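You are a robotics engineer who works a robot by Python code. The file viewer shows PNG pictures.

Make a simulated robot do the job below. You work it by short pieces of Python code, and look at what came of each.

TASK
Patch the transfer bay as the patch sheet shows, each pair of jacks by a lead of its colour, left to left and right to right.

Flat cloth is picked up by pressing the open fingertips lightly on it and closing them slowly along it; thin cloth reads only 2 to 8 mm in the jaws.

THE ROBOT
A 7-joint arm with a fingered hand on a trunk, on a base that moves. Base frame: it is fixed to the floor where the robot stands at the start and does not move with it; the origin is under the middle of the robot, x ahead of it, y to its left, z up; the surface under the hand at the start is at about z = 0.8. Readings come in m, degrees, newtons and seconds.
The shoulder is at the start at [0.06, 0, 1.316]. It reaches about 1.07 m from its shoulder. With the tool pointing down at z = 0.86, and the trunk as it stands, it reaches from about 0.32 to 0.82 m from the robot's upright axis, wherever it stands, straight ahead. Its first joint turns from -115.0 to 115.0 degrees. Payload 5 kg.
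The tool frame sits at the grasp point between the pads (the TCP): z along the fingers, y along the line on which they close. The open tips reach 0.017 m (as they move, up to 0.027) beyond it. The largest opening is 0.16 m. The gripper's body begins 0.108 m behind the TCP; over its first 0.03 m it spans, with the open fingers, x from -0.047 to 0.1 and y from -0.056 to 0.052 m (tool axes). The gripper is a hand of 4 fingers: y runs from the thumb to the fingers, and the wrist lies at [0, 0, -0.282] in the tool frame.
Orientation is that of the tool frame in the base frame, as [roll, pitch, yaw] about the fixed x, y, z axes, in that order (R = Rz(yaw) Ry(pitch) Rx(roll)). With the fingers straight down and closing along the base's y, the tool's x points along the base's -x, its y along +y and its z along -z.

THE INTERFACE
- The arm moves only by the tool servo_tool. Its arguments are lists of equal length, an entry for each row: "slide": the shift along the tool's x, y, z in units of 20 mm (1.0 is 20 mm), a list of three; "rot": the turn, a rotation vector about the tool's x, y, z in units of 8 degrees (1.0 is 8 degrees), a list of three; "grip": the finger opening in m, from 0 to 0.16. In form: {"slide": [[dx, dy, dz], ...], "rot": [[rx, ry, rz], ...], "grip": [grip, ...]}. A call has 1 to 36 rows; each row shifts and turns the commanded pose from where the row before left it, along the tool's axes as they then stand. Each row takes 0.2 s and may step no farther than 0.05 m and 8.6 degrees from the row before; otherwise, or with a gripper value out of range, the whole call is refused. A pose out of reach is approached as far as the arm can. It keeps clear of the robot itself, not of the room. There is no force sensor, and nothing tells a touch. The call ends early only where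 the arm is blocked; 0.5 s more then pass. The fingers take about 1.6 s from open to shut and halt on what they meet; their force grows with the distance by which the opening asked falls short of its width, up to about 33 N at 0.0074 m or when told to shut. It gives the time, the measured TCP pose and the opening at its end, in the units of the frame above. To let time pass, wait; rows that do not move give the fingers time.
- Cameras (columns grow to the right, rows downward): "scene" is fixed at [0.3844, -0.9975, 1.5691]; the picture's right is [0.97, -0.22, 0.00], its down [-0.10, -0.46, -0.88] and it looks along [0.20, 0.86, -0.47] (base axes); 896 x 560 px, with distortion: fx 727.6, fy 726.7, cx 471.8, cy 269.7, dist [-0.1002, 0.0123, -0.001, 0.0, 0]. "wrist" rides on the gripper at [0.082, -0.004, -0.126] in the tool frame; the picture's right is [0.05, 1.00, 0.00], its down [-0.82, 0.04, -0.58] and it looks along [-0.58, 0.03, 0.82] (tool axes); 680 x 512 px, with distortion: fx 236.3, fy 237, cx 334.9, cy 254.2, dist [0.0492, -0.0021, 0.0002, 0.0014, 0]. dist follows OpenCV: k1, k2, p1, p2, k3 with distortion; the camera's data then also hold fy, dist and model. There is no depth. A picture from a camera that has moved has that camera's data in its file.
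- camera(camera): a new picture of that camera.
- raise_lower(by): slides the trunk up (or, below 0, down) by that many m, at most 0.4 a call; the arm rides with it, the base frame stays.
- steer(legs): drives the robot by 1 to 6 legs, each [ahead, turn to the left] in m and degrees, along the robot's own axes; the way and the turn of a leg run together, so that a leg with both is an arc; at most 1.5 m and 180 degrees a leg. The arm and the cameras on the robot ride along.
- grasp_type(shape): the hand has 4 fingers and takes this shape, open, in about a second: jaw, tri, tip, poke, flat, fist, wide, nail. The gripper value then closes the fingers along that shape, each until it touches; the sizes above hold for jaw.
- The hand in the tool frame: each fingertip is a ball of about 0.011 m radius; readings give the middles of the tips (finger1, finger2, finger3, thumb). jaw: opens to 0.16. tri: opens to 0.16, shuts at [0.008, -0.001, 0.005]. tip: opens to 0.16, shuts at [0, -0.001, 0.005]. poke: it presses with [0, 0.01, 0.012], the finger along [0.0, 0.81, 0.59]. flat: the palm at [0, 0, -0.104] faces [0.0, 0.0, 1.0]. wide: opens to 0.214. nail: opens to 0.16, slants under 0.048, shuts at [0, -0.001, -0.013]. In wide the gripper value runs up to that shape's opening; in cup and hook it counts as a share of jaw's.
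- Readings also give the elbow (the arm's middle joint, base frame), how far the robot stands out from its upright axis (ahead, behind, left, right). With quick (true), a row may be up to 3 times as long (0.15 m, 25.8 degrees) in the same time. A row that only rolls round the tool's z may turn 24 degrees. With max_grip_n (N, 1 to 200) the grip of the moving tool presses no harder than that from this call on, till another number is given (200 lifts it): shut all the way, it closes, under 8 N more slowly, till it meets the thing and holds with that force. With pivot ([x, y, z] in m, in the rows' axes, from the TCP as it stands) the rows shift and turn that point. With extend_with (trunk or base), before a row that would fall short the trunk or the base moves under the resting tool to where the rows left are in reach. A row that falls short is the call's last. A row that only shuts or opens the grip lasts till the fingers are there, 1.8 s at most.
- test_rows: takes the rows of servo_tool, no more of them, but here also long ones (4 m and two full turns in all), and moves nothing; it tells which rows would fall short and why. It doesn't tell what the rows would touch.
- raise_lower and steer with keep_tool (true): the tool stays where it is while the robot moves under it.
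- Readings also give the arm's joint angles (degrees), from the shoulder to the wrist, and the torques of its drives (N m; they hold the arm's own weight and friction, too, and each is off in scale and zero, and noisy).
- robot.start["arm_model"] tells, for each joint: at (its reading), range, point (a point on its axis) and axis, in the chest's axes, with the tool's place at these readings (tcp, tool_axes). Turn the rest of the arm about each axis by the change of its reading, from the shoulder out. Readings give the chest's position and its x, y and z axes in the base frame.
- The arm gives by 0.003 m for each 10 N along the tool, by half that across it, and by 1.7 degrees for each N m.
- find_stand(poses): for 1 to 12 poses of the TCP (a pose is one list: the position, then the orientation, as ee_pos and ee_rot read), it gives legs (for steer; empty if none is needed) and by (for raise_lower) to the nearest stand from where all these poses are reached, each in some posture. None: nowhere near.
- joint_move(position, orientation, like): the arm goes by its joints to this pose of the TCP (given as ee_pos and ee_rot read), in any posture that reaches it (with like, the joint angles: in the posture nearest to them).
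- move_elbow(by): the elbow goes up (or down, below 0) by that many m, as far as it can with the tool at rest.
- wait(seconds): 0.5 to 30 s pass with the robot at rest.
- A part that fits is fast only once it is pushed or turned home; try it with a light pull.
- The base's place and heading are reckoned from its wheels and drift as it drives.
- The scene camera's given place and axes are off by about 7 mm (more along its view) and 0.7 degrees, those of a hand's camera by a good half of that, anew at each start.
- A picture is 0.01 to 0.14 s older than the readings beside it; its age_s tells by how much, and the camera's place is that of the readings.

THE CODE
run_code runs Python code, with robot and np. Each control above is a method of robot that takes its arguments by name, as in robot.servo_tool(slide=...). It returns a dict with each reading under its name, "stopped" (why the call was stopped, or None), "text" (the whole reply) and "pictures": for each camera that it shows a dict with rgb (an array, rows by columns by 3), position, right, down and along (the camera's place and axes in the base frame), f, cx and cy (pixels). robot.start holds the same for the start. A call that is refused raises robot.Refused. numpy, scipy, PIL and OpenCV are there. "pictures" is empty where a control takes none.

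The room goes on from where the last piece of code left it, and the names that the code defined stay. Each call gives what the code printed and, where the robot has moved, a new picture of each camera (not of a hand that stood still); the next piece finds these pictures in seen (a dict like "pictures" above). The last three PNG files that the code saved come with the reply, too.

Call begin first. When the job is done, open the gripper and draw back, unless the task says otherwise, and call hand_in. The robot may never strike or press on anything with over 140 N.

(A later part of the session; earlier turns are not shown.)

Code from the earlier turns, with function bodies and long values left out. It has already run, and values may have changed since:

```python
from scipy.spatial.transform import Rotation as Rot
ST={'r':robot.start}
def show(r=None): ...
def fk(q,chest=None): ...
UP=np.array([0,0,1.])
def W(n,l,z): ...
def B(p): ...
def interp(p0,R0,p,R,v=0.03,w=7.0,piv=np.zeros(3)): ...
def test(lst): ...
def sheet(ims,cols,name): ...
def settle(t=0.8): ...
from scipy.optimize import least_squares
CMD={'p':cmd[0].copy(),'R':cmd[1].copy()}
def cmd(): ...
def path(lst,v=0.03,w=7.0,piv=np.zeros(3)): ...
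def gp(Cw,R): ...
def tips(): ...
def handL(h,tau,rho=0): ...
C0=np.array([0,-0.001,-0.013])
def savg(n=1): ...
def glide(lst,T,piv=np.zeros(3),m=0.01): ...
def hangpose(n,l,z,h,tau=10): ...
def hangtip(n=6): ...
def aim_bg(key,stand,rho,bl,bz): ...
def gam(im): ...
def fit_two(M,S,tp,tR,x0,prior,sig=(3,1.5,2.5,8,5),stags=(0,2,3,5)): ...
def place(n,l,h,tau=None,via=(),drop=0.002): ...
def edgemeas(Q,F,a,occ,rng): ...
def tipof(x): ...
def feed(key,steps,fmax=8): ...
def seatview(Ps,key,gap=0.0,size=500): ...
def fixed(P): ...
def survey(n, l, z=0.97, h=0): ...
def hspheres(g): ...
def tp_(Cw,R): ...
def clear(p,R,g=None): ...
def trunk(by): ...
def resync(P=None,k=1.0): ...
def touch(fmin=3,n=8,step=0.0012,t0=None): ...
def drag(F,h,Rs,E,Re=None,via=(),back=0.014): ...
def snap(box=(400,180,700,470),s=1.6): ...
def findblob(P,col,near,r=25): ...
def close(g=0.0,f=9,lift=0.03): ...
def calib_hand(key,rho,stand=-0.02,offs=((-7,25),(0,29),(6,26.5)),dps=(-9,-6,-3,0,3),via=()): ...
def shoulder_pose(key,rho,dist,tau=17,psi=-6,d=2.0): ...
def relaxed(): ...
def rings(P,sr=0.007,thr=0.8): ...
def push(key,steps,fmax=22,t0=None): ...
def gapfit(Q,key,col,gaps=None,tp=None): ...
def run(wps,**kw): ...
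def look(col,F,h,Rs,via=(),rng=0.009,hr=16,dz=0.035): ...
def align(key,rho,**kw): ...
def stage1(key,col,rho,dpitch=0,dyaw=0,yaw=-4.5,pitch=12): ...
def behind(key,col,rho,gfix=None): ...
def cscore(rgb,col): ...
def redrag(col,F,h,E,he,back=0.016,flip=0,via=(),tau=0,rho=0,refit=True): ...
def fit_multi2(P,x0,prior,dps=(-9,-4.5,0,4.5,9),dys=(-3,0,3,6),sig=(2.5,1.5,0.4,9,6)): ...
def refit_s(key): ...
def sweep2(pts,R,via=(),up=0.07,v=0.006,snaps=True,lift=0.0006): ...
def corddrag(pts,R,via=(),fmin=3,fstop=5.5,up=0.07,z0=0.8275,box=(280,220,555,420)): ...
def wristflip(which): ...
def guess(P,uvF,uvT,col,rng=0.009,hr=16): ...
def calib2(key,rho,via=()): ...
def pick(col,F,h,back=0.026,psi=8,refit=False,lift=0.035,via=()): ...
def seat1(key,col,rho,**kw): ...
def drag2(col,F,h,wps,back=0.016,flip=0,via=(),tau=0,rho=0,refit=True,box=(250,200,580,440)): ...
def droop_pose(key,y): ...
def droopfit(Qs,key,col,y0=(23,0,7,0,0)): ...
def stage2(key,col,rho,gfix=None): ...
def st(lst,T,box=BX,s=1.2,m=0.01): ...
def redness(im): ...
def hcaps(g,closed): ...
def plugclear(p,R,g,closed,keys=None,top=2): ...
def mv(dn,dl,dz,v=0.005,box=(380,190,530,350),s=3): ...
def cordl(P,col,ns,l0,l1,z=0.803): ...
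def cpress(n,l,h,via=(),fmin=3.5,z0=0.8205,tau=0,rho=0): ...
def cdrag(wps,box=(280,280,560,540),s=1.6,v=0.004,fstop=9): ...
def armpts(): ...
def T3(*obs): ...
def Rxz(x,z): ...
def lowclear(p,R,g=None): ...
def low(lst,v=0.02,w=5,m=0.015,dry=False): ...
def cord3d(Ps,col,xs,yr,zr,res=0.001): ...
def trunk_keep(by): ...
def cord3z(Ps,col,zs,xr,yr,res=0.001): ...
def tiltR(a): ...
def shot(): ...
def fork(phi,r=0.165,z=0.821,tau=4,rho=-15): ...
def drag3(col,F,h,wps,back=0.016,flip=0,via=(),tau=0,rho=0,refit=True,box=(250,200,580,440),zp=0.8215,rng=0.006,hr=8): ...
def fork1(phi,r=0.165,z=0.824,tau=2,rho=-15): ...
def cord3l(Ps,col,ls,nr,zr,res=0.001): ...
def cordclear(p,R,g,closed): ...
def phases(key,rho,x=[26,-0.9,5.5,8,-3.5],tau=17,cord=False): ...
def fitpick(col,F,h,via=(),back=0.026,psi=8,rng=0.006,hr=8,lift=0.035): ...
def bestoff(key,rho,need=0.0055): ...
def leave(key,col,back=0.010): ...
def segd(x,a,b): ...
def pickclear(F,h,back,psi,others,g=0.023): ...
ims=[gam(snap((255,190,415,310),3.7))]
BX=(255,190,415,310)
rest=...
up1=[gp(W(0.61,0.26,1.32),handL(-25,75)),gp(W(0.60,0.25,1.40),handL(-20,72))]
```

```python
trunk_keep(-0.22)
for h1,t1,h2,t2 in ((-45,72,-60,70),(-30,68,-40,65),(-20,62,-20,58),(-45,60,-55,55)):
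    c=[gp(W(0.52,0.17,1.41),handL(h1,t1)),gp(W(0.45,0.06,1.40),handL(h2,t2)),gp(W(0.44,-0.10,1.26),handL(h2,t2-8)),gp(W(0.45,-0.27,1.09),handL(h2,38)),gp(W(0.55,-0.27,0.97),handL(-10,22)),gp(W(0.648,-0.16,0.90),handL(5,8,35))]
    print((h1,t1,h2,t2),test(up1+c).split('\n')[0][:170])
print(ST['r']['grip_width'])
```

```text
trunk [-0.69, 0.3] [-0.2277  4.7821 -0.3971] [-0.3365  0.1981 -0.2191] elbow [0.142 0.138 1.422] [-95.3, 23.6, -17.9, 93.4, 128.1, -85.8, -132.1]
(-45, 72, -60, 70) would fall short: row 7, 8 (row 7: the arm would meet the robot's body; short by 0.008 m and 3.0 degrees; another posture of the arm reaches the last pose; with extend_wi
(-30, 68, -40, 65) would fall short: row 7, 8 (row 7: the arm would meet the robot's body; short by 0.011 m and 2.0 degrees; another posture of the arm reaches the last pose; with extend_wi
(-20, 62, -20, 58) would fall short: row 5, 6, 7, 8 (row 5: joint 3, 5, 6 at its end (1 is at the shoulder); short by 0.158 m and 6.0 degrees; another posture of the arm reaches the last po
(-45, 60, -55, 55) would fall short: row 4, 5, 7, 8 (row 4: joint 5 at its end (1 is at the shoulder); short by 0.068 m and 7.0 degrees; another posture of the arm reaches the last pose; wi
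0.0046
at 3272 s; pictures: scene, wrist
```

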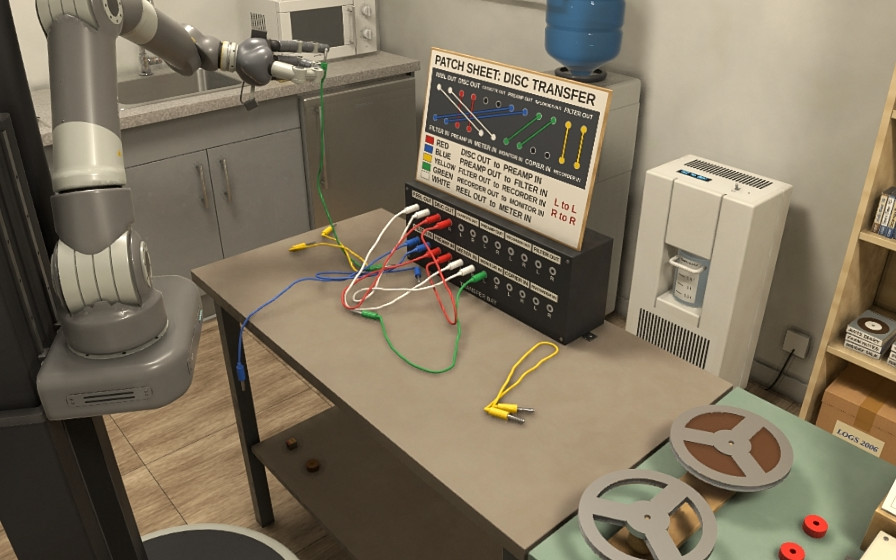

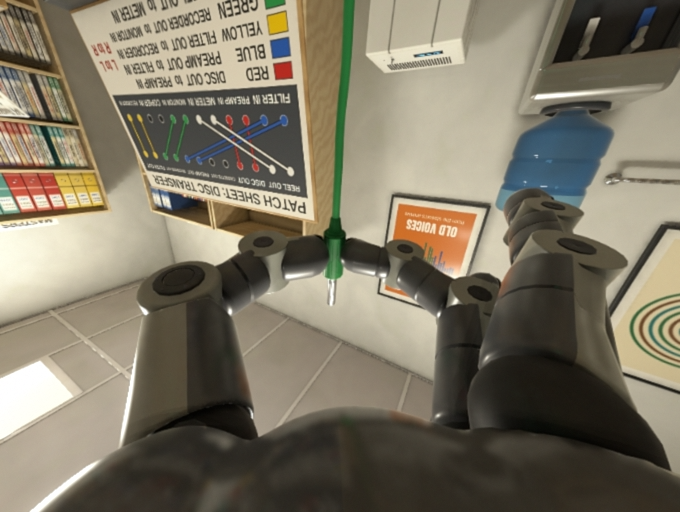

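```python
def G_(n,l,z,h,t,r=0): return gp(W(n,l,z),handL(h,t,r))
up1=[G_(0.61,0.26,1.31,-5,72),G_(0.60,0.25,1.39,20,66)]
optA=[G_(0.53,0.16,1.42,20,52),G_(0.48,0.05,1.39,8,44),G_(0.46,-0.10,1.26,-15,38),G_(0.47,-0.26,1.09,-30,30),G_(0.55,-0.27,0.97,-10,20),G_(0.648,-0.16,0.90,5,8,35)]
optB=[G_(0.58,0.18,1.52,20,60),G_(0.58,-0.05,1.56,0,60),G_(0.53,-0.30,1.46,-30,55),G_(0.52,-0.32,1.36,-30,52),G_(0.47,-0.28,1.1,-30,35),G_(0.55,-0.24,0.97,-10,20),G_(0.648,-0.16,0.90,5,8,35)]
for o in (optA,optB): print(test(up1+o).split('\n')[0][:200])
```

```text
would fall short: row 8 (row 8: the arm would meet the robot's body; short by 0.163 m and 41.0 degrees; another posture of the arm reaches the last pose; with extend_with the robot looks for a place f
would fall short: row 3, 4, 5, 9 (row 3: joint 3, 7 at its end (1 is at the shoulder); short by 0.112 m and 5.0 degrees; another posture of the arm reaches the last pose; with extend_with the robot lo
at 3272 s; pictures: scene, wrist
```

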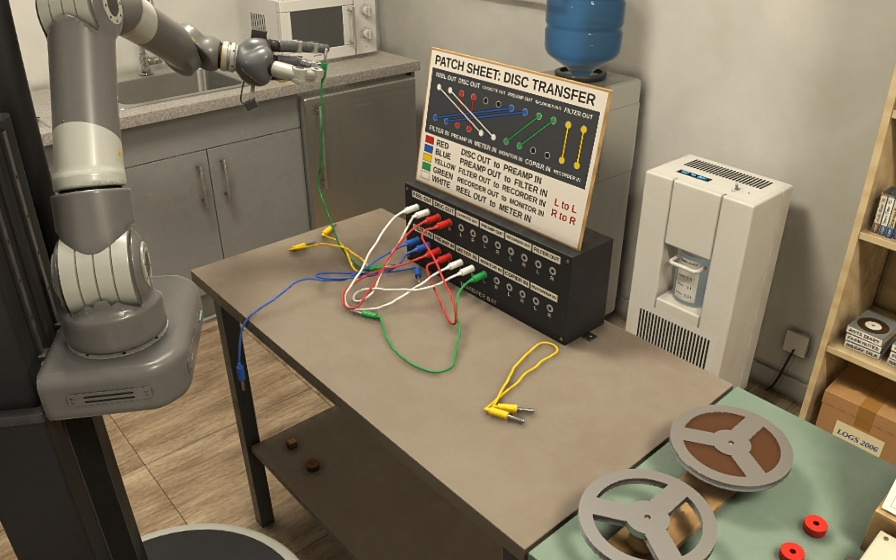

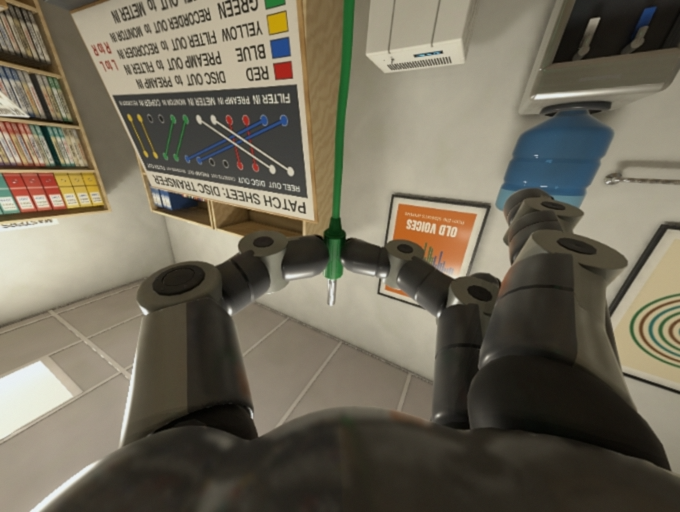

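```python
def ikstep(q,p,R,chest,it=30,wq=np.array([1,1,1.5,1,0.6,0.6,0.6])):
    q=np.array(q,float)
    for i in range(it):
        pp,RR,pts,axs=fk(q,chest);e=np.r_[p-pp,0.3*Rot.from_matrix(R@RR.T).as_rotvec()]
        if np.linalg.norm(e)<1e-4: break
        J=np.vstack([np.cross(axs,pp-pts).T,0.3*axs.T])/wq
        q+=np.degrees(J.T@np.linalg.solve(J@J.T+1e-5*np.eye(6),e)/wq)
    return q
def ht(z):
    z=B(z);return np.degrees(np.arctan2(z[1],z[0])),np.degrees(np.arccos(-z[2]))
q=np.array(ST['r']['joint angles']);ch=np.array(ST['r']['chest position']);Cp=CMD['p']+CMD['R']@C0
# joint path: only q6 driven, q1..q4 hold the pinch in place, q7 keeps the camera below
def jsolve(q0,q5,q6,Cp):
    def res(x):
        qq=np.r_[x[:4],q5,q6,x[4]];p,R,pts,axs=fk(qq,ch)
        return np.r_[(p+R@C0-Cp)*1000,R[2,1]*200,(x[:4]-q0[:4])*np.array([0.02,0.02,0.1,0.02])]
    s=least_squares(res,np.r_[q0[:4],q0[6]]);return np.r_[s.x[:4],q5,q6,s.x[4]]
JP=[];qq=q.copy()
for q6 in (-70,-55,-40,-27,-15,-5,5,15,25):
    qq=jsolve(qq,np.interp(q6,[-86,-15,25],[128,85,70]),q6,Cp);p,R,pts,axs=fk(qq,ch);JP.append((qq,p,R));print(qq.round(0),np.round(ht(R[:,2])),B(pts[3]).round(2),B(pts[5]).round(2))
```

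```text
[ -95.   14.  -18.  103.  118.  -70. -139.] [-18.  74.] [0.12 0.09 1.45] [0.38 0.35 1.31]
[ -93.    8.  -18.  110.  109.  -55. -146.] [-7. 71.] [0.1  0.04 1.46] [0.37 0.3  1.32]
[ -89.    3.  -18.  114.  100.  -40. -153.] [ 4. 69.] [0.09 0.01 1.47] [0.37 0.26 1.33]
[ -85.   -0.  -18.  116.   92.  -27. -158.] [12. 68.] [ 0.08 -0.01  1.47] [0.38 0.22 1.33]
[ -82.   -2.  -19.  117.   85.  -15. -162.] [20. 67.] [ 0.08 -0.02  1.47] [0.39 0.19 1.34]
[ -78.   -2.  -19.  117.   81.   -5. -168.] [26. 66.] [ 0.08 -0.02  1.47] [0.4  0.17 1.34]
[ -75.   -2.  -19.  117.   78.    5. -173.] [31. 65.] [ 0.08 -0.02  1.47] [0.41 0.14 1.34]
[ -71.   -2.  -19.  115.   74.   15. -178.] [37. 64.] [ 0.08 -0.02  1.47] [0.43 0.12 1.35]
[ -68.   -0.  -19.  114.   70.   25. -183.] [43. 63.] [ 0.09 -0.02  1.47] [0.44 0.11 1.35]
at 3272 s; pictures: none, as the robot has not moved
```

```python
JP=[];qq=q.copy()
for q5,q6 in ((118,-72),(105,-60),(90,-50),(72,-40),(55,-31),(40,-22),(28,-12),(22,-3),(18,6),(14,15)):
    qq=jsolve(qq,q5,q6,Cp);p,R,pts,axs=fk(qq,ch);JP.append((qq,p,R));print(qq.round(0),np.round(ht(R[:,2])),B(pts[3]).round(2),B(pts[5]).round(2))
# orientation offset between my arm model and the readings
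p_,R_,_,_=fk(q,ch);dR=R_.T@CMD['R'];print(np.degrees(Rot.from_matrix(dR).as_rotvec()))
print(test([gp(Cp,R@dR) for _,p,R in JP]).split('\n')[0])
for qq,p,R in JP:
    run(path([gp(Cp,R@dR)],v=0.01,w=2.5,piv=C0));qa=np.array(ST['r']['joint angles']);el=B(np.array(ST['r']['elbow']));print(qa,el.round(2),ST['r']['grip_width'])
    if el[2]<1.25 or abs(qa[6])>165: break
```

```text
[ -95.   15.  -18.  103.  118.  -72. -137.] [-19.  75.] [0.12 0.09 1.45] [0.38 0.36 1.3 ]
[ -94.    9.  -18.  111.  105.  -60. -138.] [-9. 75.] [0.11 0.06 1.46] [0.36 0.31 1.3 ]
[ -91.    5.  -18.  117.   90.  -50. -135.] [ 0. 77.] [0.1  0.03 1.46] [0.36 0.27 1.29]
[ -88.    2.  -18.  121.   72.  -40. -129.] [ 9. 78.] [0.09 0.01 1.47] [0.36 0.23 1.29]
[ -84.   -0.  -18.  123.   55.  -31. -122.] [16. 77.] [ 0.08 -0.01  1.47] [0.37 0.2  1.29]
[ -81.   -2.  -19.  123.   40.  -22. -115.] [22. 75.] [ 0.08 -0.02  1.47] [0.38 0.18 1.3 ]
[ -78.   -3.  -19.  121.   28.  -12. -111.] [26. 71.] [ 0.08 -0.02  1.47] [0.39 0.16 1.32]
[ -77.   -3.  -19.  118.   22.   -3. -111.] [28. 67.] [ 0.08 -0.02  1.47] [0.4  0.16 1.34]
[ -76.   -2.  -19.  115.   18.    6. -113.] [30. 62.] [ 0.08 -0.02  1.47] [0.41 0.15 1.35]
[ -75.   -1.  -19.  111.   14.   15. -114.] [31. 58.] [ 0.08 -0.02  1.47] [0.42 0.15 1.37]
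[-0.2627 -0.2476  0.3779]
every row is in reach
[ -93.1   16.1  -15.7  101.8  118.1  -72.6 -136.5] [0.13 0.1  1.44] 0.0046
[ -91.1   10.2  -15.1  109.4  105.6  -60.6 -138.1] [0.11 0.06 1.46] 0.0046
[ -88.9    6.   -15.6  115.3   90.7  -50.1 -135.4] [0.1  0.03 1.46] 0.0046
[ -86.1    2.6  -16.6  120.1   72.7  -40.  -128.9] [0.09 0.01 1.47] 0.0046
[ -83.6    0.5  -17.9  122.1   55.7  -30.9 -121.7] [ 0.08 -0.01  1.47] 0.0046
[ -81.8   -0.9  -19.4  121.9   41.   -22.  -115.3] [ 0.08 -0.01  1.47] 0.0046
[ -81.    -1.7  -21.1  119.9   30.3  -11.7 -112.6] [ 0.08 -0.02  1.47] 0.0046
[ -80.7   -1.8  -22.3  117.2   27.5   -3.  -115.7] [ 0.08 -0.02  1.47] 0.005
[ -77.4   -1.2  -20.3  113.8   18.1    6.2 -112. ] [ 0.08 -0.02  1.47] 0.005
[ -76.7   -0.4  -20.6  110.2   14.5   15.2 -113.7] [ 0.09 -0.01  1.47] 0.005
at 3282 s; pictures: scene, wrist
```

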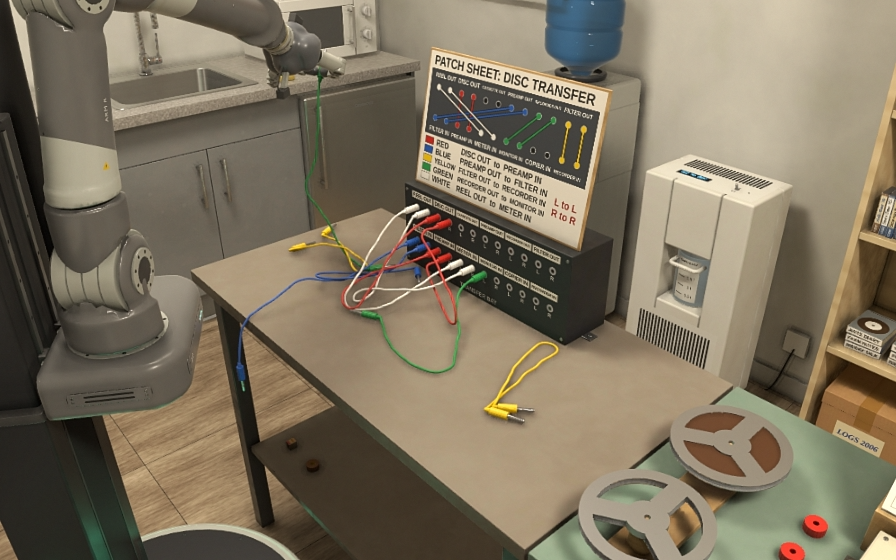

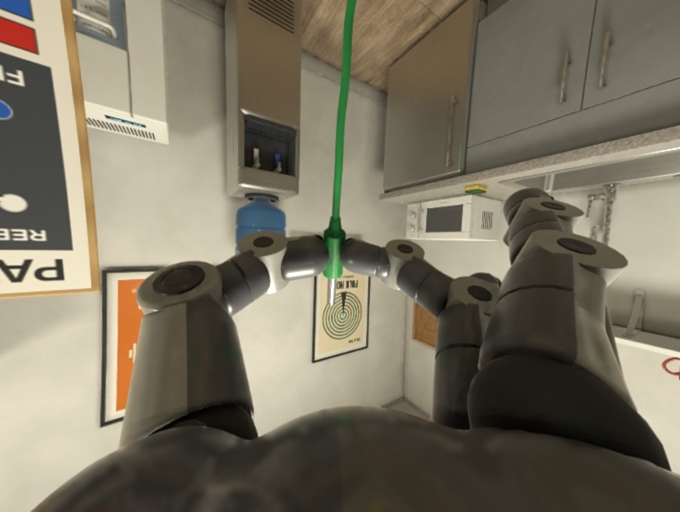

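```python
def preview(lst,ch=None):
    qq=np.array(ST['r']['joint angles'],float);ch=np.array(ST['r']['chest position']) if ch is None else ch;p0,R0=cmd()
    for p,R in lst:
        for pp,RR in interp(p0,R0,p,R,0.01,2.5,np.zeros(3)): qq=ikstep(qq,pp,RR,ch)
        p0,R0=p,R;pts=fk(qq,ch)[2];print('  ',qq.round(0),'elbow',B(pts[3]).round(2),'wrist',B(pts[5]).round(2))
    print(test(lst).split('\n')[0][:200])
up1=[G_(0.62,0.26,1.31,28,62),G_(0.62,0.25,1.39,24,64)]
optA=[G_(0.54,0.17,1.42,5,58),G_(0.46,0.05,1.39,-25,52),G_(0.45,-0.10,1.26,-45,45),G_(0.46,-0.26,1.09,-45,32),G_(0.55,-0.27,0.97,-10,20),G_(0.648,-0.16,0.90,5,8,35)]
preview(up1+optA)
ims=[];BX=(255,170,415,310)
st(up1[:1],3,BX,3.7);st(up1[1:],3,BX,3.7);sheet([gam(i) for i in ims],3,'v.png');show()
```

```text
[-77.  -5. -19. 106.  -8.  20. -94.] elbow [ 0.06 -0.04  1.47] wrist [0.41 0.15 1.44]
   [-77.  -6. -17.  97. -22.  30. -85.] elbow [ 0.06 -0.04  1.47] wrist [0.4  0.15 1.51]
   [-79. -16. -11.  97. -56.  61. -62.] elbow [ 0.01 -0.09  1.46] wrist [0.31 0.15 1.56]
   [-78. -22.  -6. 103. -78.  93. -50.] elbow [-0.02 -0.11  1.46] wrist [0.27 0.14 1.56]
   [-66. -26. -15. 120. -75.  84. -36.] elbow [-0.05 -0.12  1.45] wrist [0.32 0.04 1.45]
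   [-48. -13. -36. 129. -47.  44. -51.] elbow [ 0.   -0.07  1.47] wrist [ 0.36 -0.16  1.32]
   [ -36.   19.  -40.  115.   23.   41. -147.] elbow [ 0.21 -0.04  1.44] wrist [ 0.46 -0.25  1.22]
   [ -24.   50.  -33.   82.   29.   98. -178.] elbow [ 0.37 -0.08  1.31] wrist [ 0.62 -0.31  1.12]
would fall short: row 4, 5, 6, 7, 8 (row 4: joint 2 at its end (1 is at the shoulder); short by 0.105 m and 21.0 degrees; another posture of the arm reaches the last pose; with extend_with the robot l
w 0.005 [0.62 0.26 1.31]
w 0.0043 [0.62 0.25 1.39]
t 3289.1 p [0.4236, 0.54, 1.383] [180.0, 63.7, -126.6] g 0.0043 q [-70.4, -5.2, -11.5, 95.3, -20.0, 30.8, -85.4]
at 3289 s; pictures: scene, wrist, v.png
```

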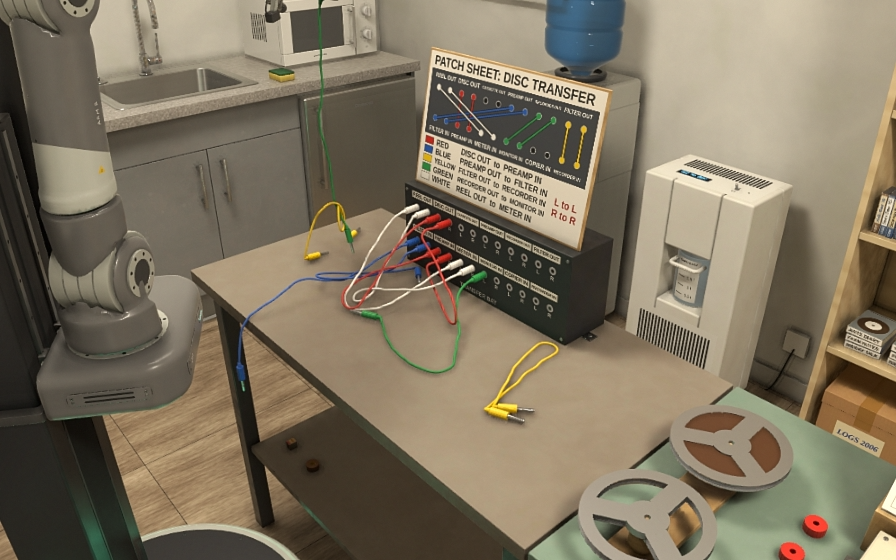

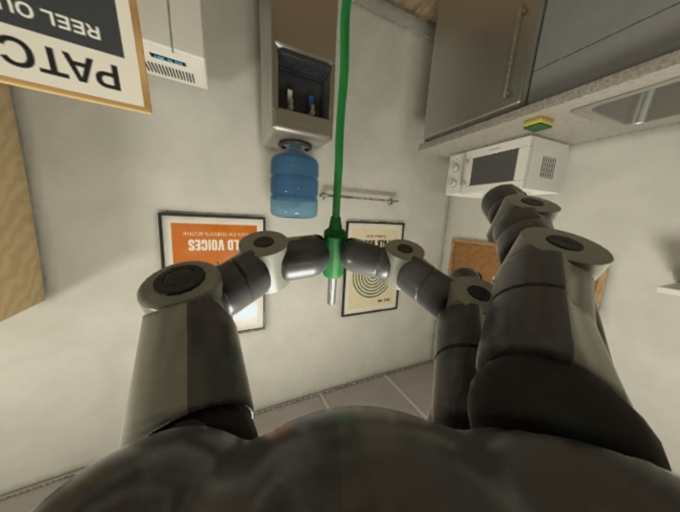

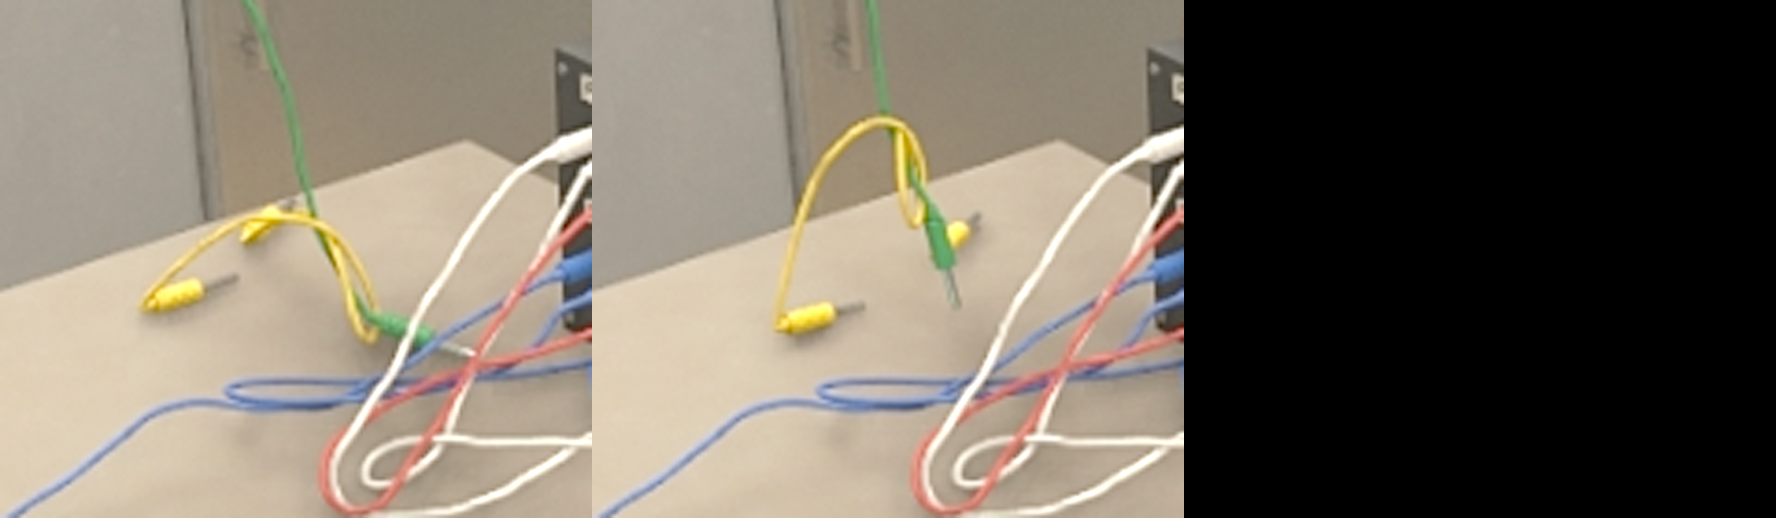

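```python
ims=[];BX=(265,140,415,310)
st([G_(0.62,0.25,1.43,24,70)],1.6,BX,3.7);st([G_(0.62,0.25,1.47,24,74)],1.6,BX,3.7);sheet([gam(i) for i in ims],3,'v.png');show()
```

```text
w 0.0043 [0.62 0.25 1.43]
w 0.0043 [0.62 0.25 1.47]
t 3295.5 p [0.4217, 0.5417, 1.4654] [179.8, 73.4, -126.6] g 0.0043 q [-68.9, -6.7, -9.4, 91.2, -22.8, 26.5, -81.1]
at 3296 s; pictures: scene, wrist, v.png
```

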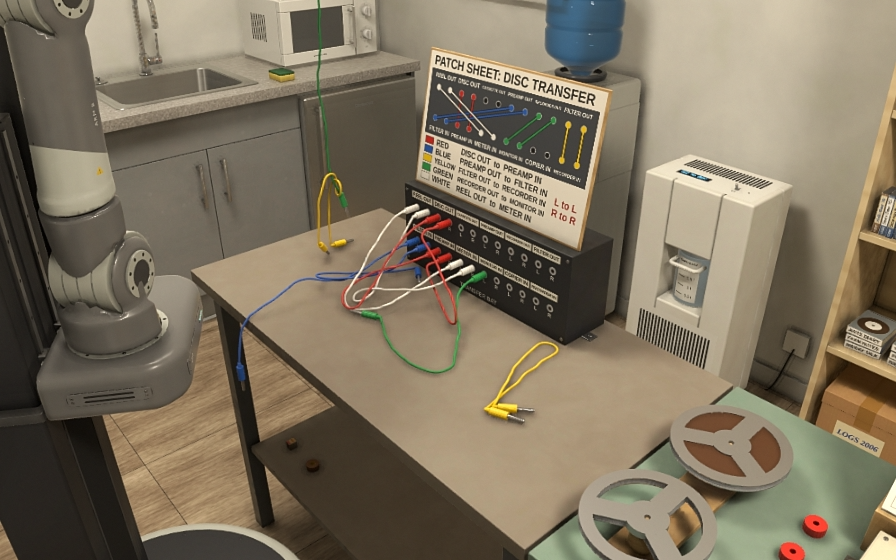

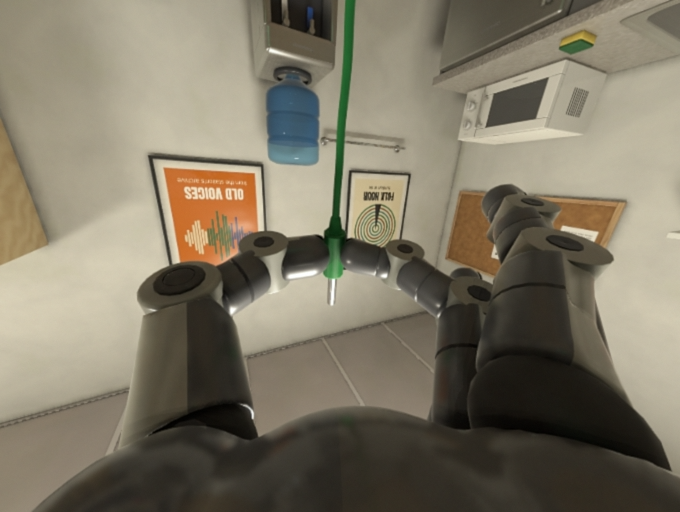

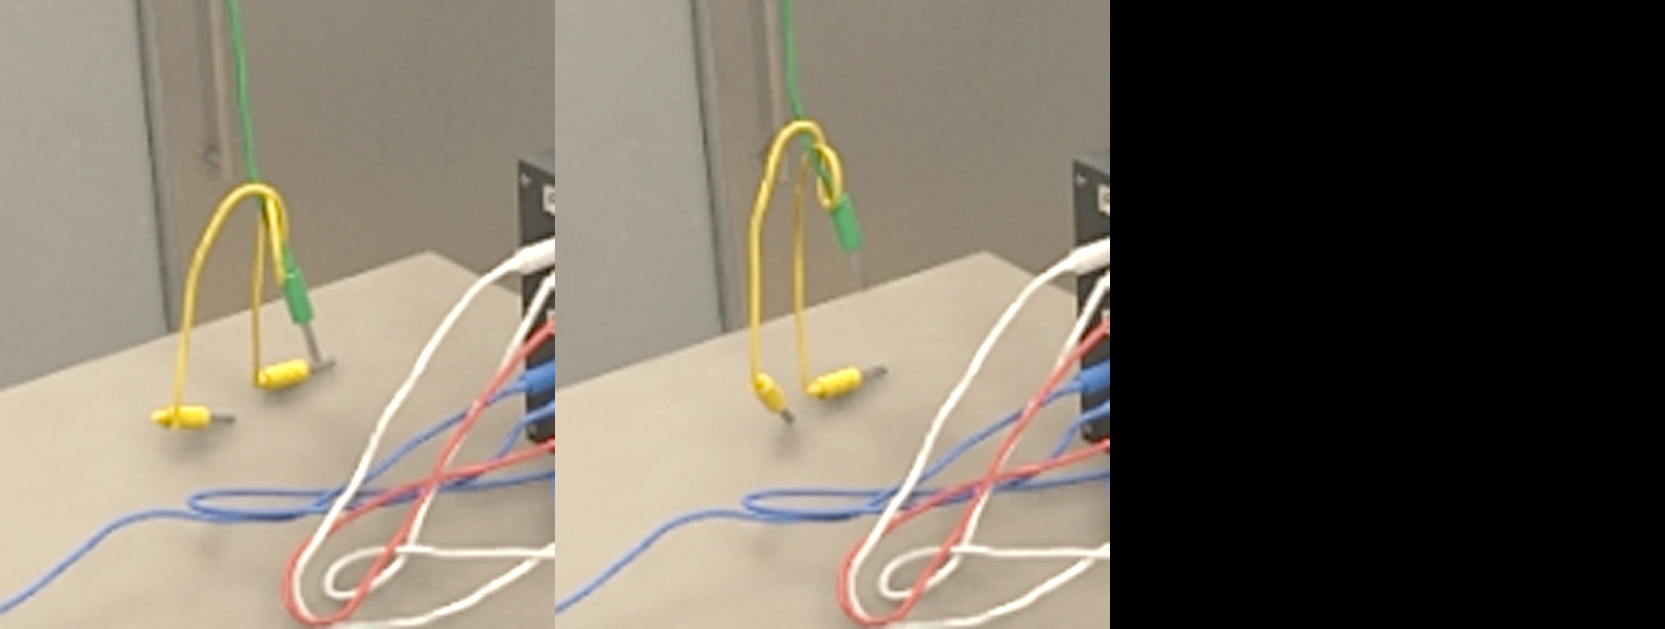

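```python
ims=[];BX=(265,130,415,300)
st([G_(0.62,0.25,1.50,24,76)],1.4,BX,3)
def jiggle(d,n=4):
    p0,R0=cmd();w=[]
    for i in range(n): w+=[(p0+d,R0),(p0-d,R0)]
    run(w+[(p0,R0)]);settle(0.6);ims.append(snap(BX,3));print('w',ST['r']['grip_width'])
jiggle(UP*0.012)
sheet([gam(i) for i in ims],3,'v.png');show()
```

```text
w 0.0043 [0.62 0.25 1.5 ]
w 0.0043
t 3303.9 p [0.4231, 0.5429, 1.4968] [-180.0, 75.6, -126.7] g 0.0043 q [-67.7, -6.2, -8.3, 87.8, -22.3, 27.0, -82.0]
at 3304 s; pictures: scene, wrist, v.png
```

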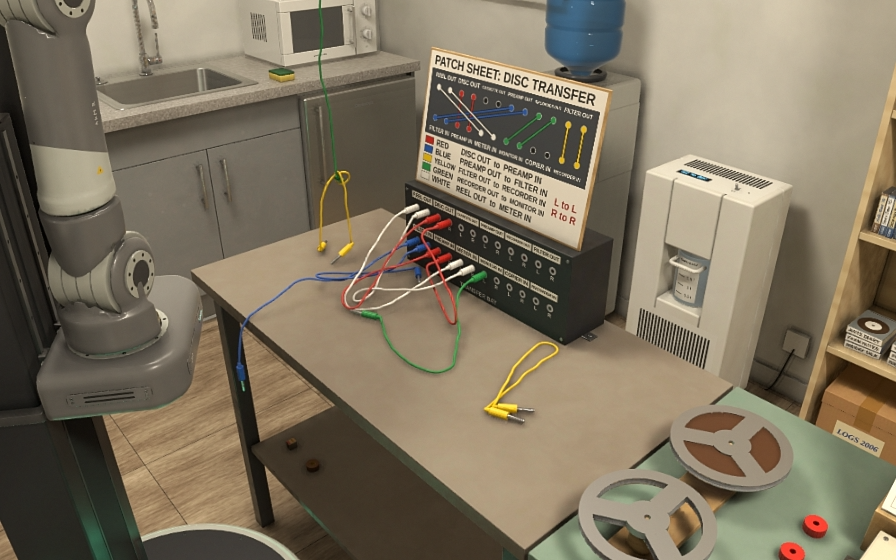

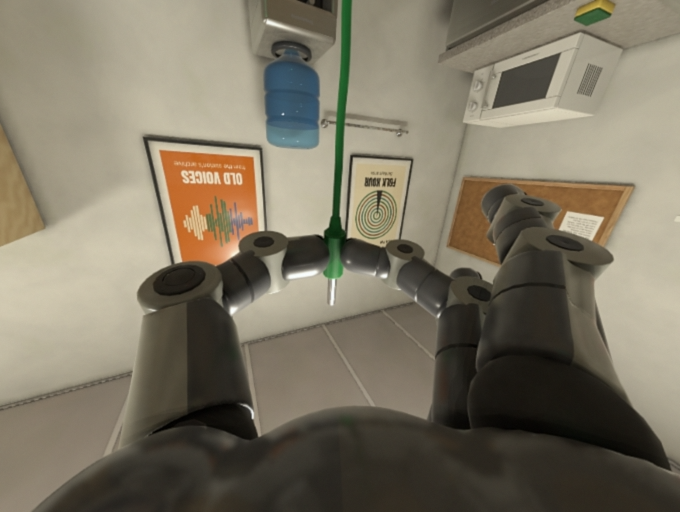

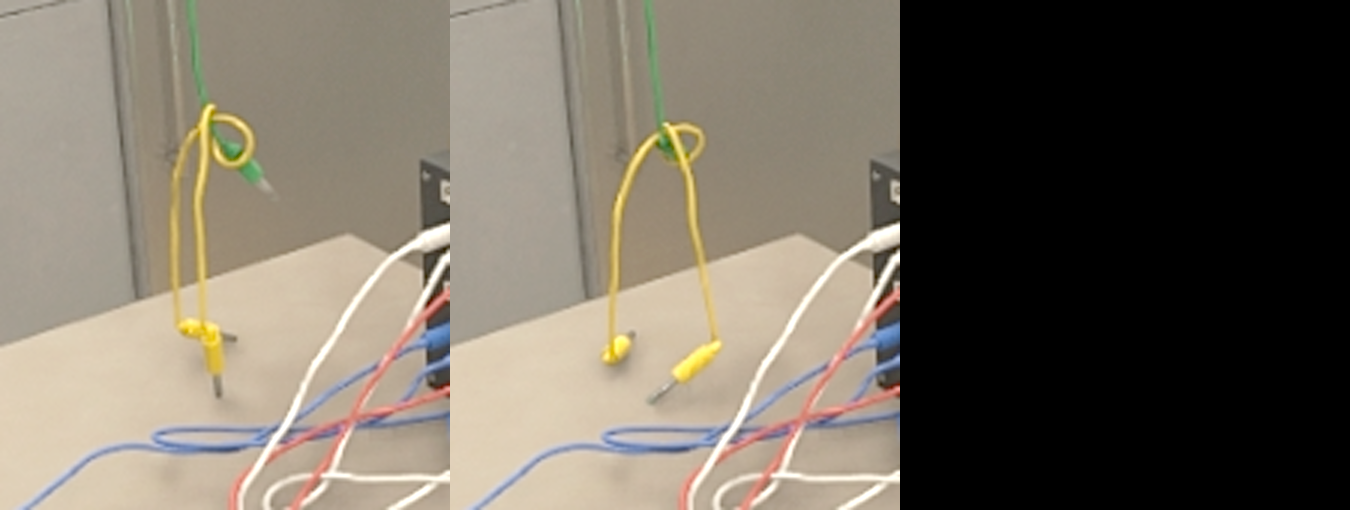

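```python
ims=[]
st([G_(0.615,0.25,1.525,24,78)],1.2,BX,3)
jiggle(UP*0.023,3);jiggle(UP*0.023,3)
sheet([gam(i) for i in ims],3,'v.png');show()
```

```text
w 0.0043 [0.615 0.25  1.525]
w 0.0032
w 0.0036
t 3312.4 p [0.4166, 0.5409, 1.5192] [-179.9, 77.5, -126.5] g 0.0036 q [-69.4, -6.9, -9.1, 86.7, -24.7, 27.3, -80.1]
at 3313 s; pictures: scene, wrist, v.png
```

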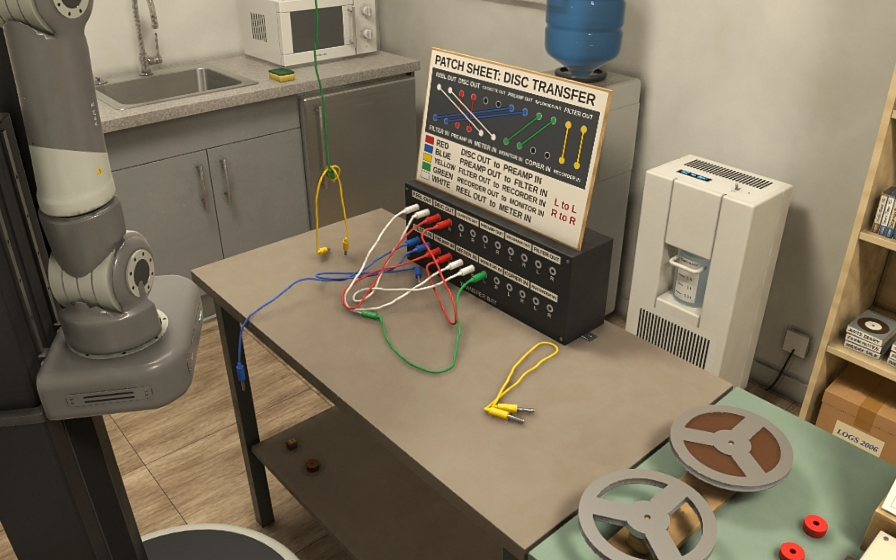

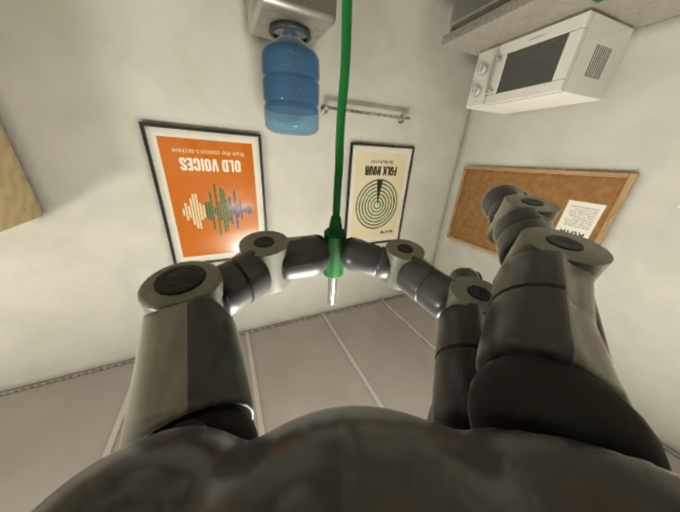

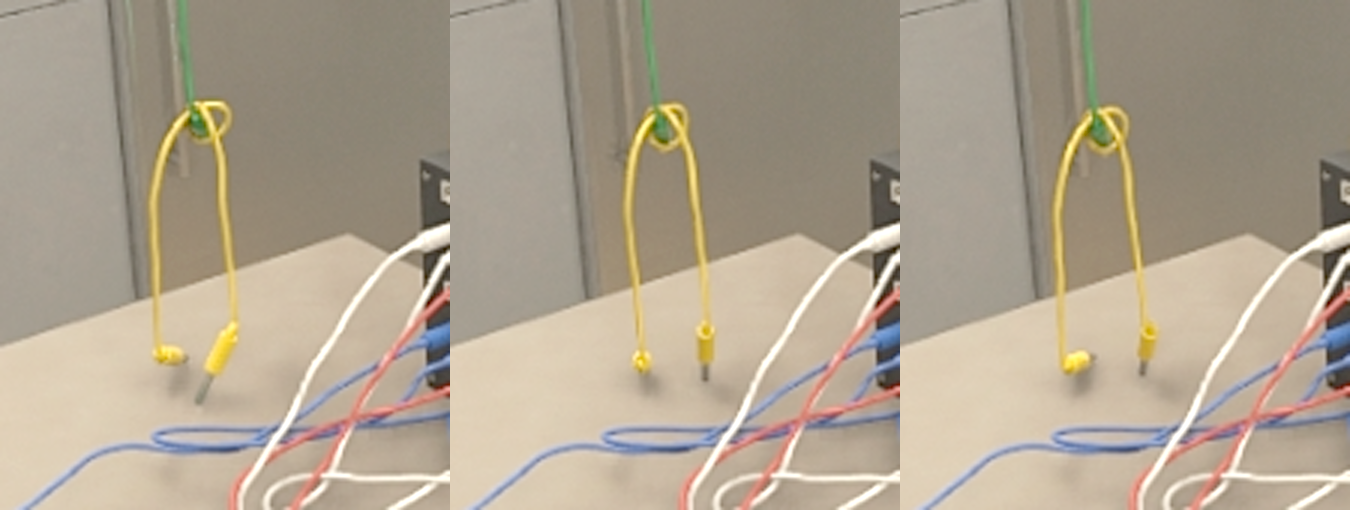

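```python
lay=[G_(0.56,0.26,1.47,0,72),G_(0.50,0.26,1.40,-35,68),G_(0.46,0.22,1.33,-60,64),G_(0.44,0.10,1.22,-80,56),G_(0.42,-0.04,1.06,-88,42),G_(0.41,-0.15,0.92,-90,22),G_(0.40,-0.20,0.84,-90,5,9)]
preview(lay)
ims=[];BX=(225,150,415,330)
st(lay[:1],2.5,BX,3);st(lay[1:2],3,BX,3);st(lay[2:3],3,BX,3)
sheet([gam(i) for i in ims],3,'v.png');show()
```

```text
[-77.  -6.   1.  90. -79.  63. -39.] elbow [ 0.05 -0.03  1.47] wrist [0.3  0.26 1.55]
   [ -86.   10.    5.   80. -109.  118.  -38.] elbow [0.11 0.06 1.46] wrist [0.3 0.4 1.5]
   [ -85.   16.    3.   79. -120.  148.  -42.] elbow [0.13 0.09 1.44] wrist [0.34 0.43 1.45]
   [-74.  10.   1.  98. -95. 135. -14.] elbow [0.13 0.05 1.46] wrist [0.4  0.32 1.37]
   [-58.   3.  -4. 124. -66.  90.  14.] elbow [ 0.11 -0.    1.47] wrist [0.41 0.14 1.26]
   [-38.   8. -12. 135. -45.  47.  10.] elbow [ 0.14 -0.02  1.46] wrist [ 0.41 -0.05  1.17]
   [-15.  16. -12. 140.   6.  17. -39.] elbow [ 0.19 -0.07  1.44] wrist [ 0.36 -0.18  1.1 ]
every row is in reach
w 0.0034 [0.56 0.26 1.47]
w 0.0034 [0.5  0.26 1.4 ]
w 0.0034 [0.46 0.22 1.33]
t 3324.0 p [0.3022, 0.4201, 1.3248] [-179.5, 64.1, 149.9] g 0.0034 q [-81.4, 17.9, 8.1, 76.6, -125.6, 152.8, -46.1]
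at 3324 s; pictures: scene, wrist, v.png
```

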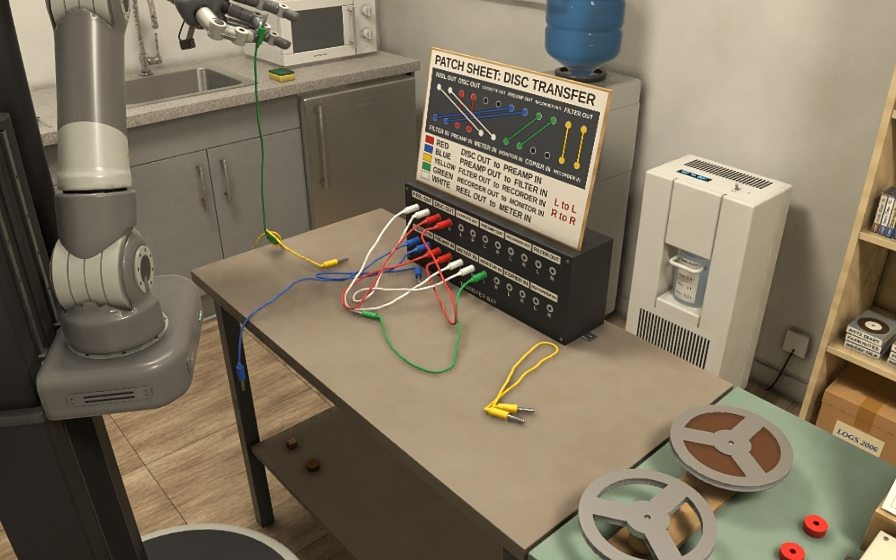

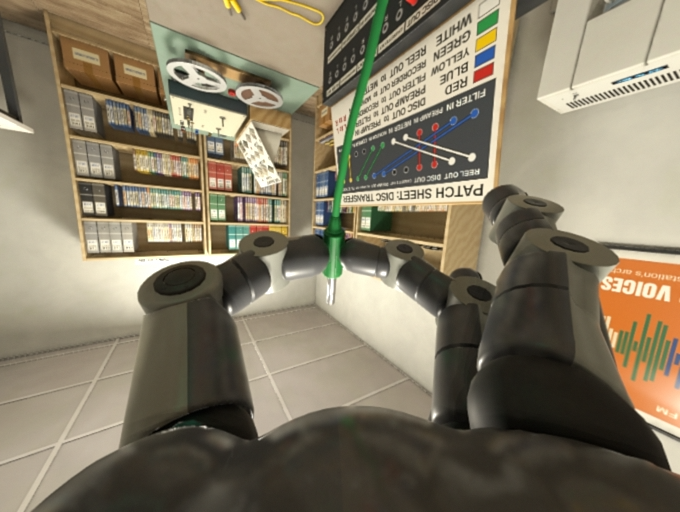

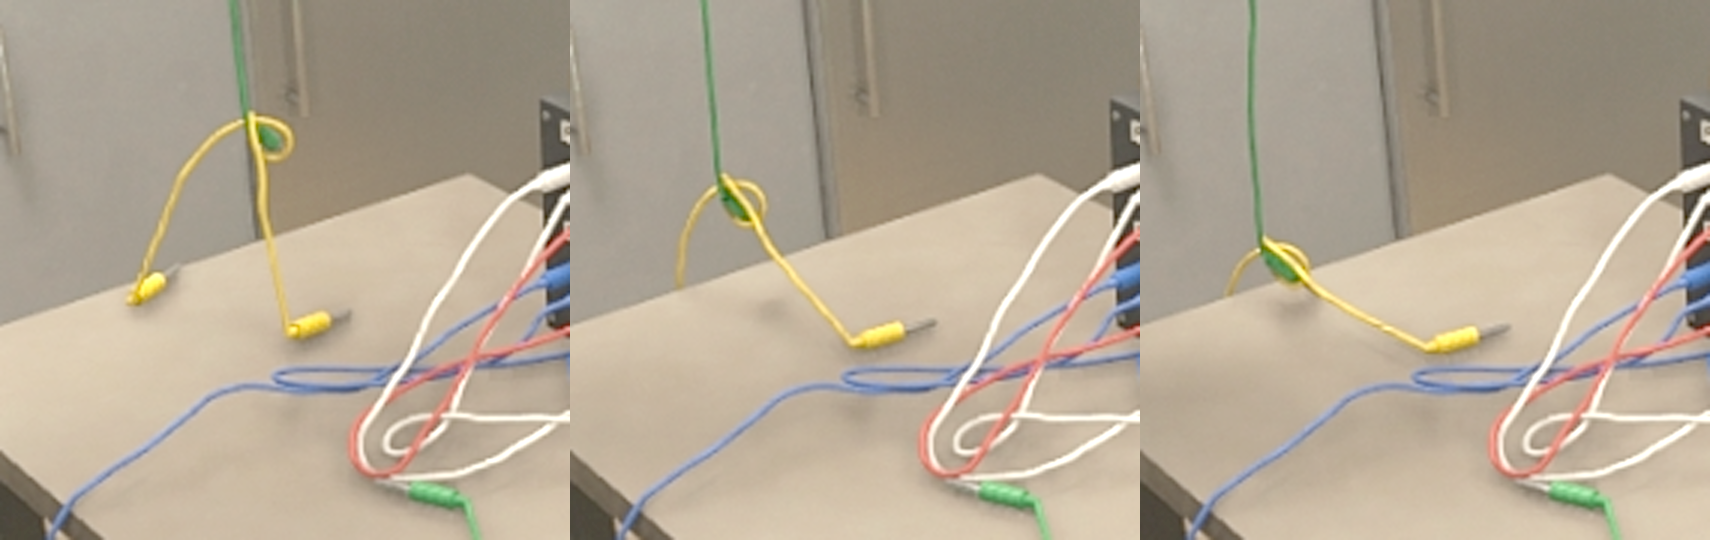

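```python
upp=[G_(0.51,0.25,1.41,-35,68),G_(0.55,0.25,1.50,-5,72),G_(0.56,0.21,1.57,5,74)]
preview(upp)
ims=[];BX=(225,110,415,310)
for u in upp: st([u],2.6,BX,3)
sheet([gam(i) for i in ims],3,'v.png');show()
```

```text
[ -79.    9.   11.   79. -110.  118.  -40.] elbow [0.11 0.05 1.46] wrist [0.31 0.39 1.51]
   [-72.  -5.   8.  84. -82.  73. -44.] elbow [ 0.05 -0.02  1.47] wrist [0.3  0.27 1.58]
   [-66.  -9.   4.  79. -61.  59. -61.] elbow [ 0.03 -0.04  1.47] wrist [0.3  0.19 1.64]
every row is in reach
w 0.0037 [0.51 0.25 1.41]
w 0.004 [0.55 0.25 1.5 ]
w 0.004 [0.56 0.21 1.57]
t 3334.1 p [0.3937, 0.4752, 1.5657] [-179.5, 73.2, -145.4] g 0.004 q [-59.8, -7.7, 9.3, 76.9, -60.1, 59.5, -62.0]
at 3334 s; pictures: scene, wrist, v.png
```

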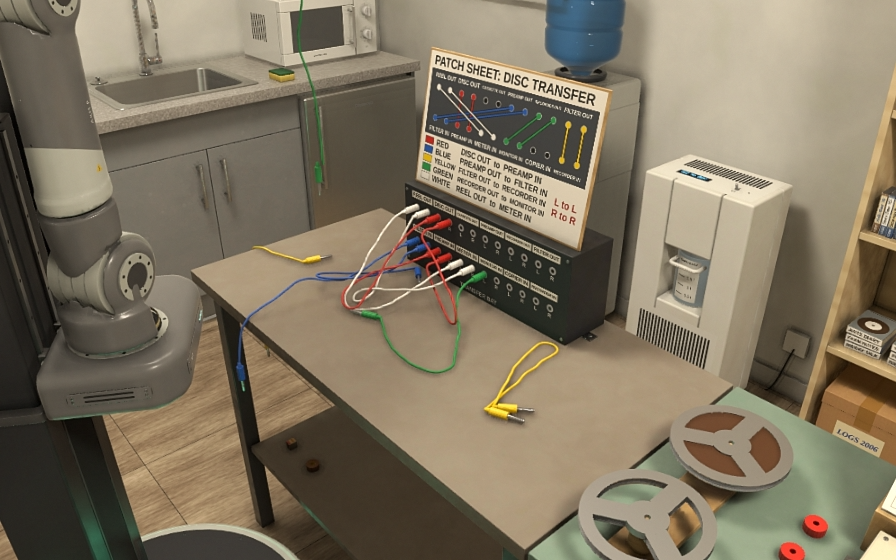

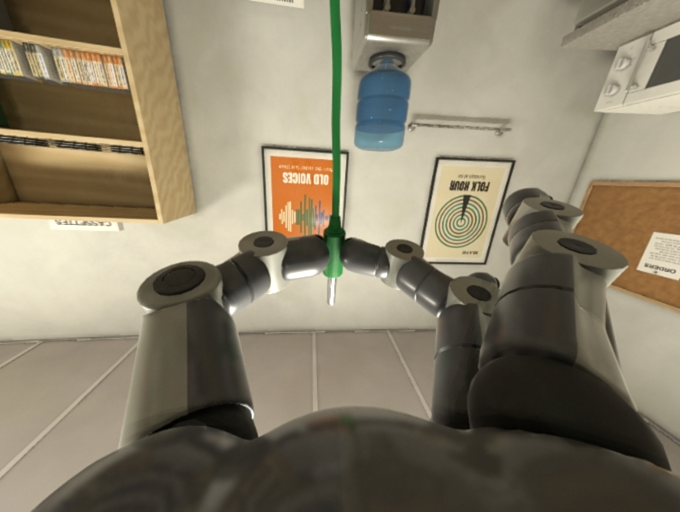

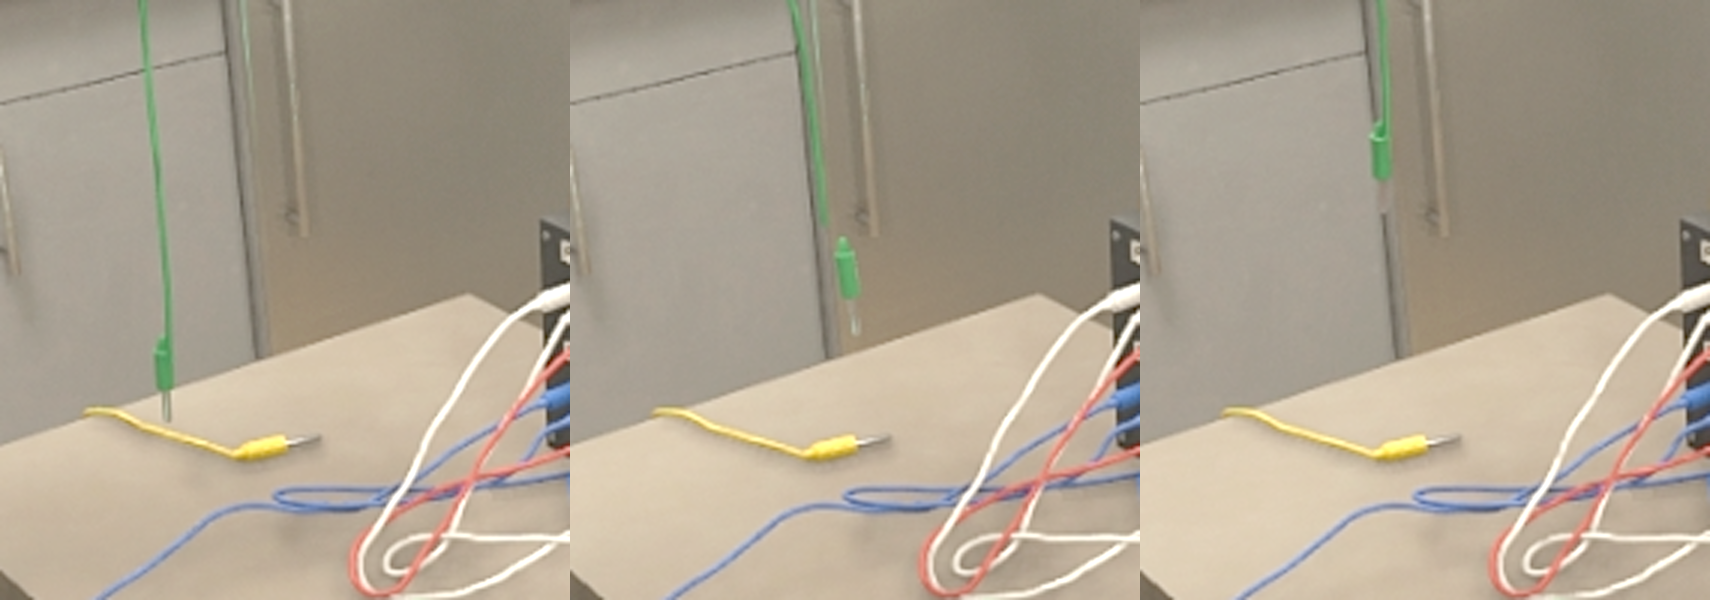

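```python
lay=[G_(0.51,0.14,1.52,-35,62),G_(0.45,0.03,1.44,-60,58),G_(0.44,0.0,1.385,-68,56),G_(0.43,-0.09,1.31,-78,54),G_(0.415,-0.22,1.17,-88,48),G_(0.41,-0.36,1.02,-92,36),G_(0.405,-0.46,0.91,-94,20),G_(0.40,-0.51,0.84,-95,5,9)]
preview(lay)
```

```text
[ -65.    2.   14.   67. -102.  117.  -60.] elbow [0.09 0.01 1.47] wrist [0.32 0.28 1.65]
   [ -59.   -5.   12.   85. -107.  132.  -52.] elbow [ 0.05 -0.02  1.47] wrist [0.34 0.23 1.58]
   [ -56.   -7.   10.   93. -102.  131.  -42.] elbow [ 0.04 -0.03  1.47] wrist [0.36 0.21 1.54]
   [-48. -10.   5. 106. -92. 118. -28.] elbow [ 0.02 -0.04  1.47] wrist [0.39 0.12 1.47]
   [-35.  -9.  -3. 122. -77.  89.  -8.] elbow [ 0.03 -0.03  1.47] wrist [ 0.41 -0.02  1.35]
   [-16.   6. -13. 125. -62.  52.  -4.] elbow [ 0.13 -0.06  1.46] wrist [ 0.42 -0.2   1.24]
   [  1.  25. -15. 112. -27.  37. -35.] elbow [ 0.22 -0.14  1.42] wrist [ 0.41 -0.37  1.16]
   [ 18.  36. -10. 103.   8.  38. -74.] elbow [ 0.22 -0.23  1.37] wrist [ 0.36 -0.48  1.1 ]
every row is in reach
at 3338 s; pictures: scene, wrist
```

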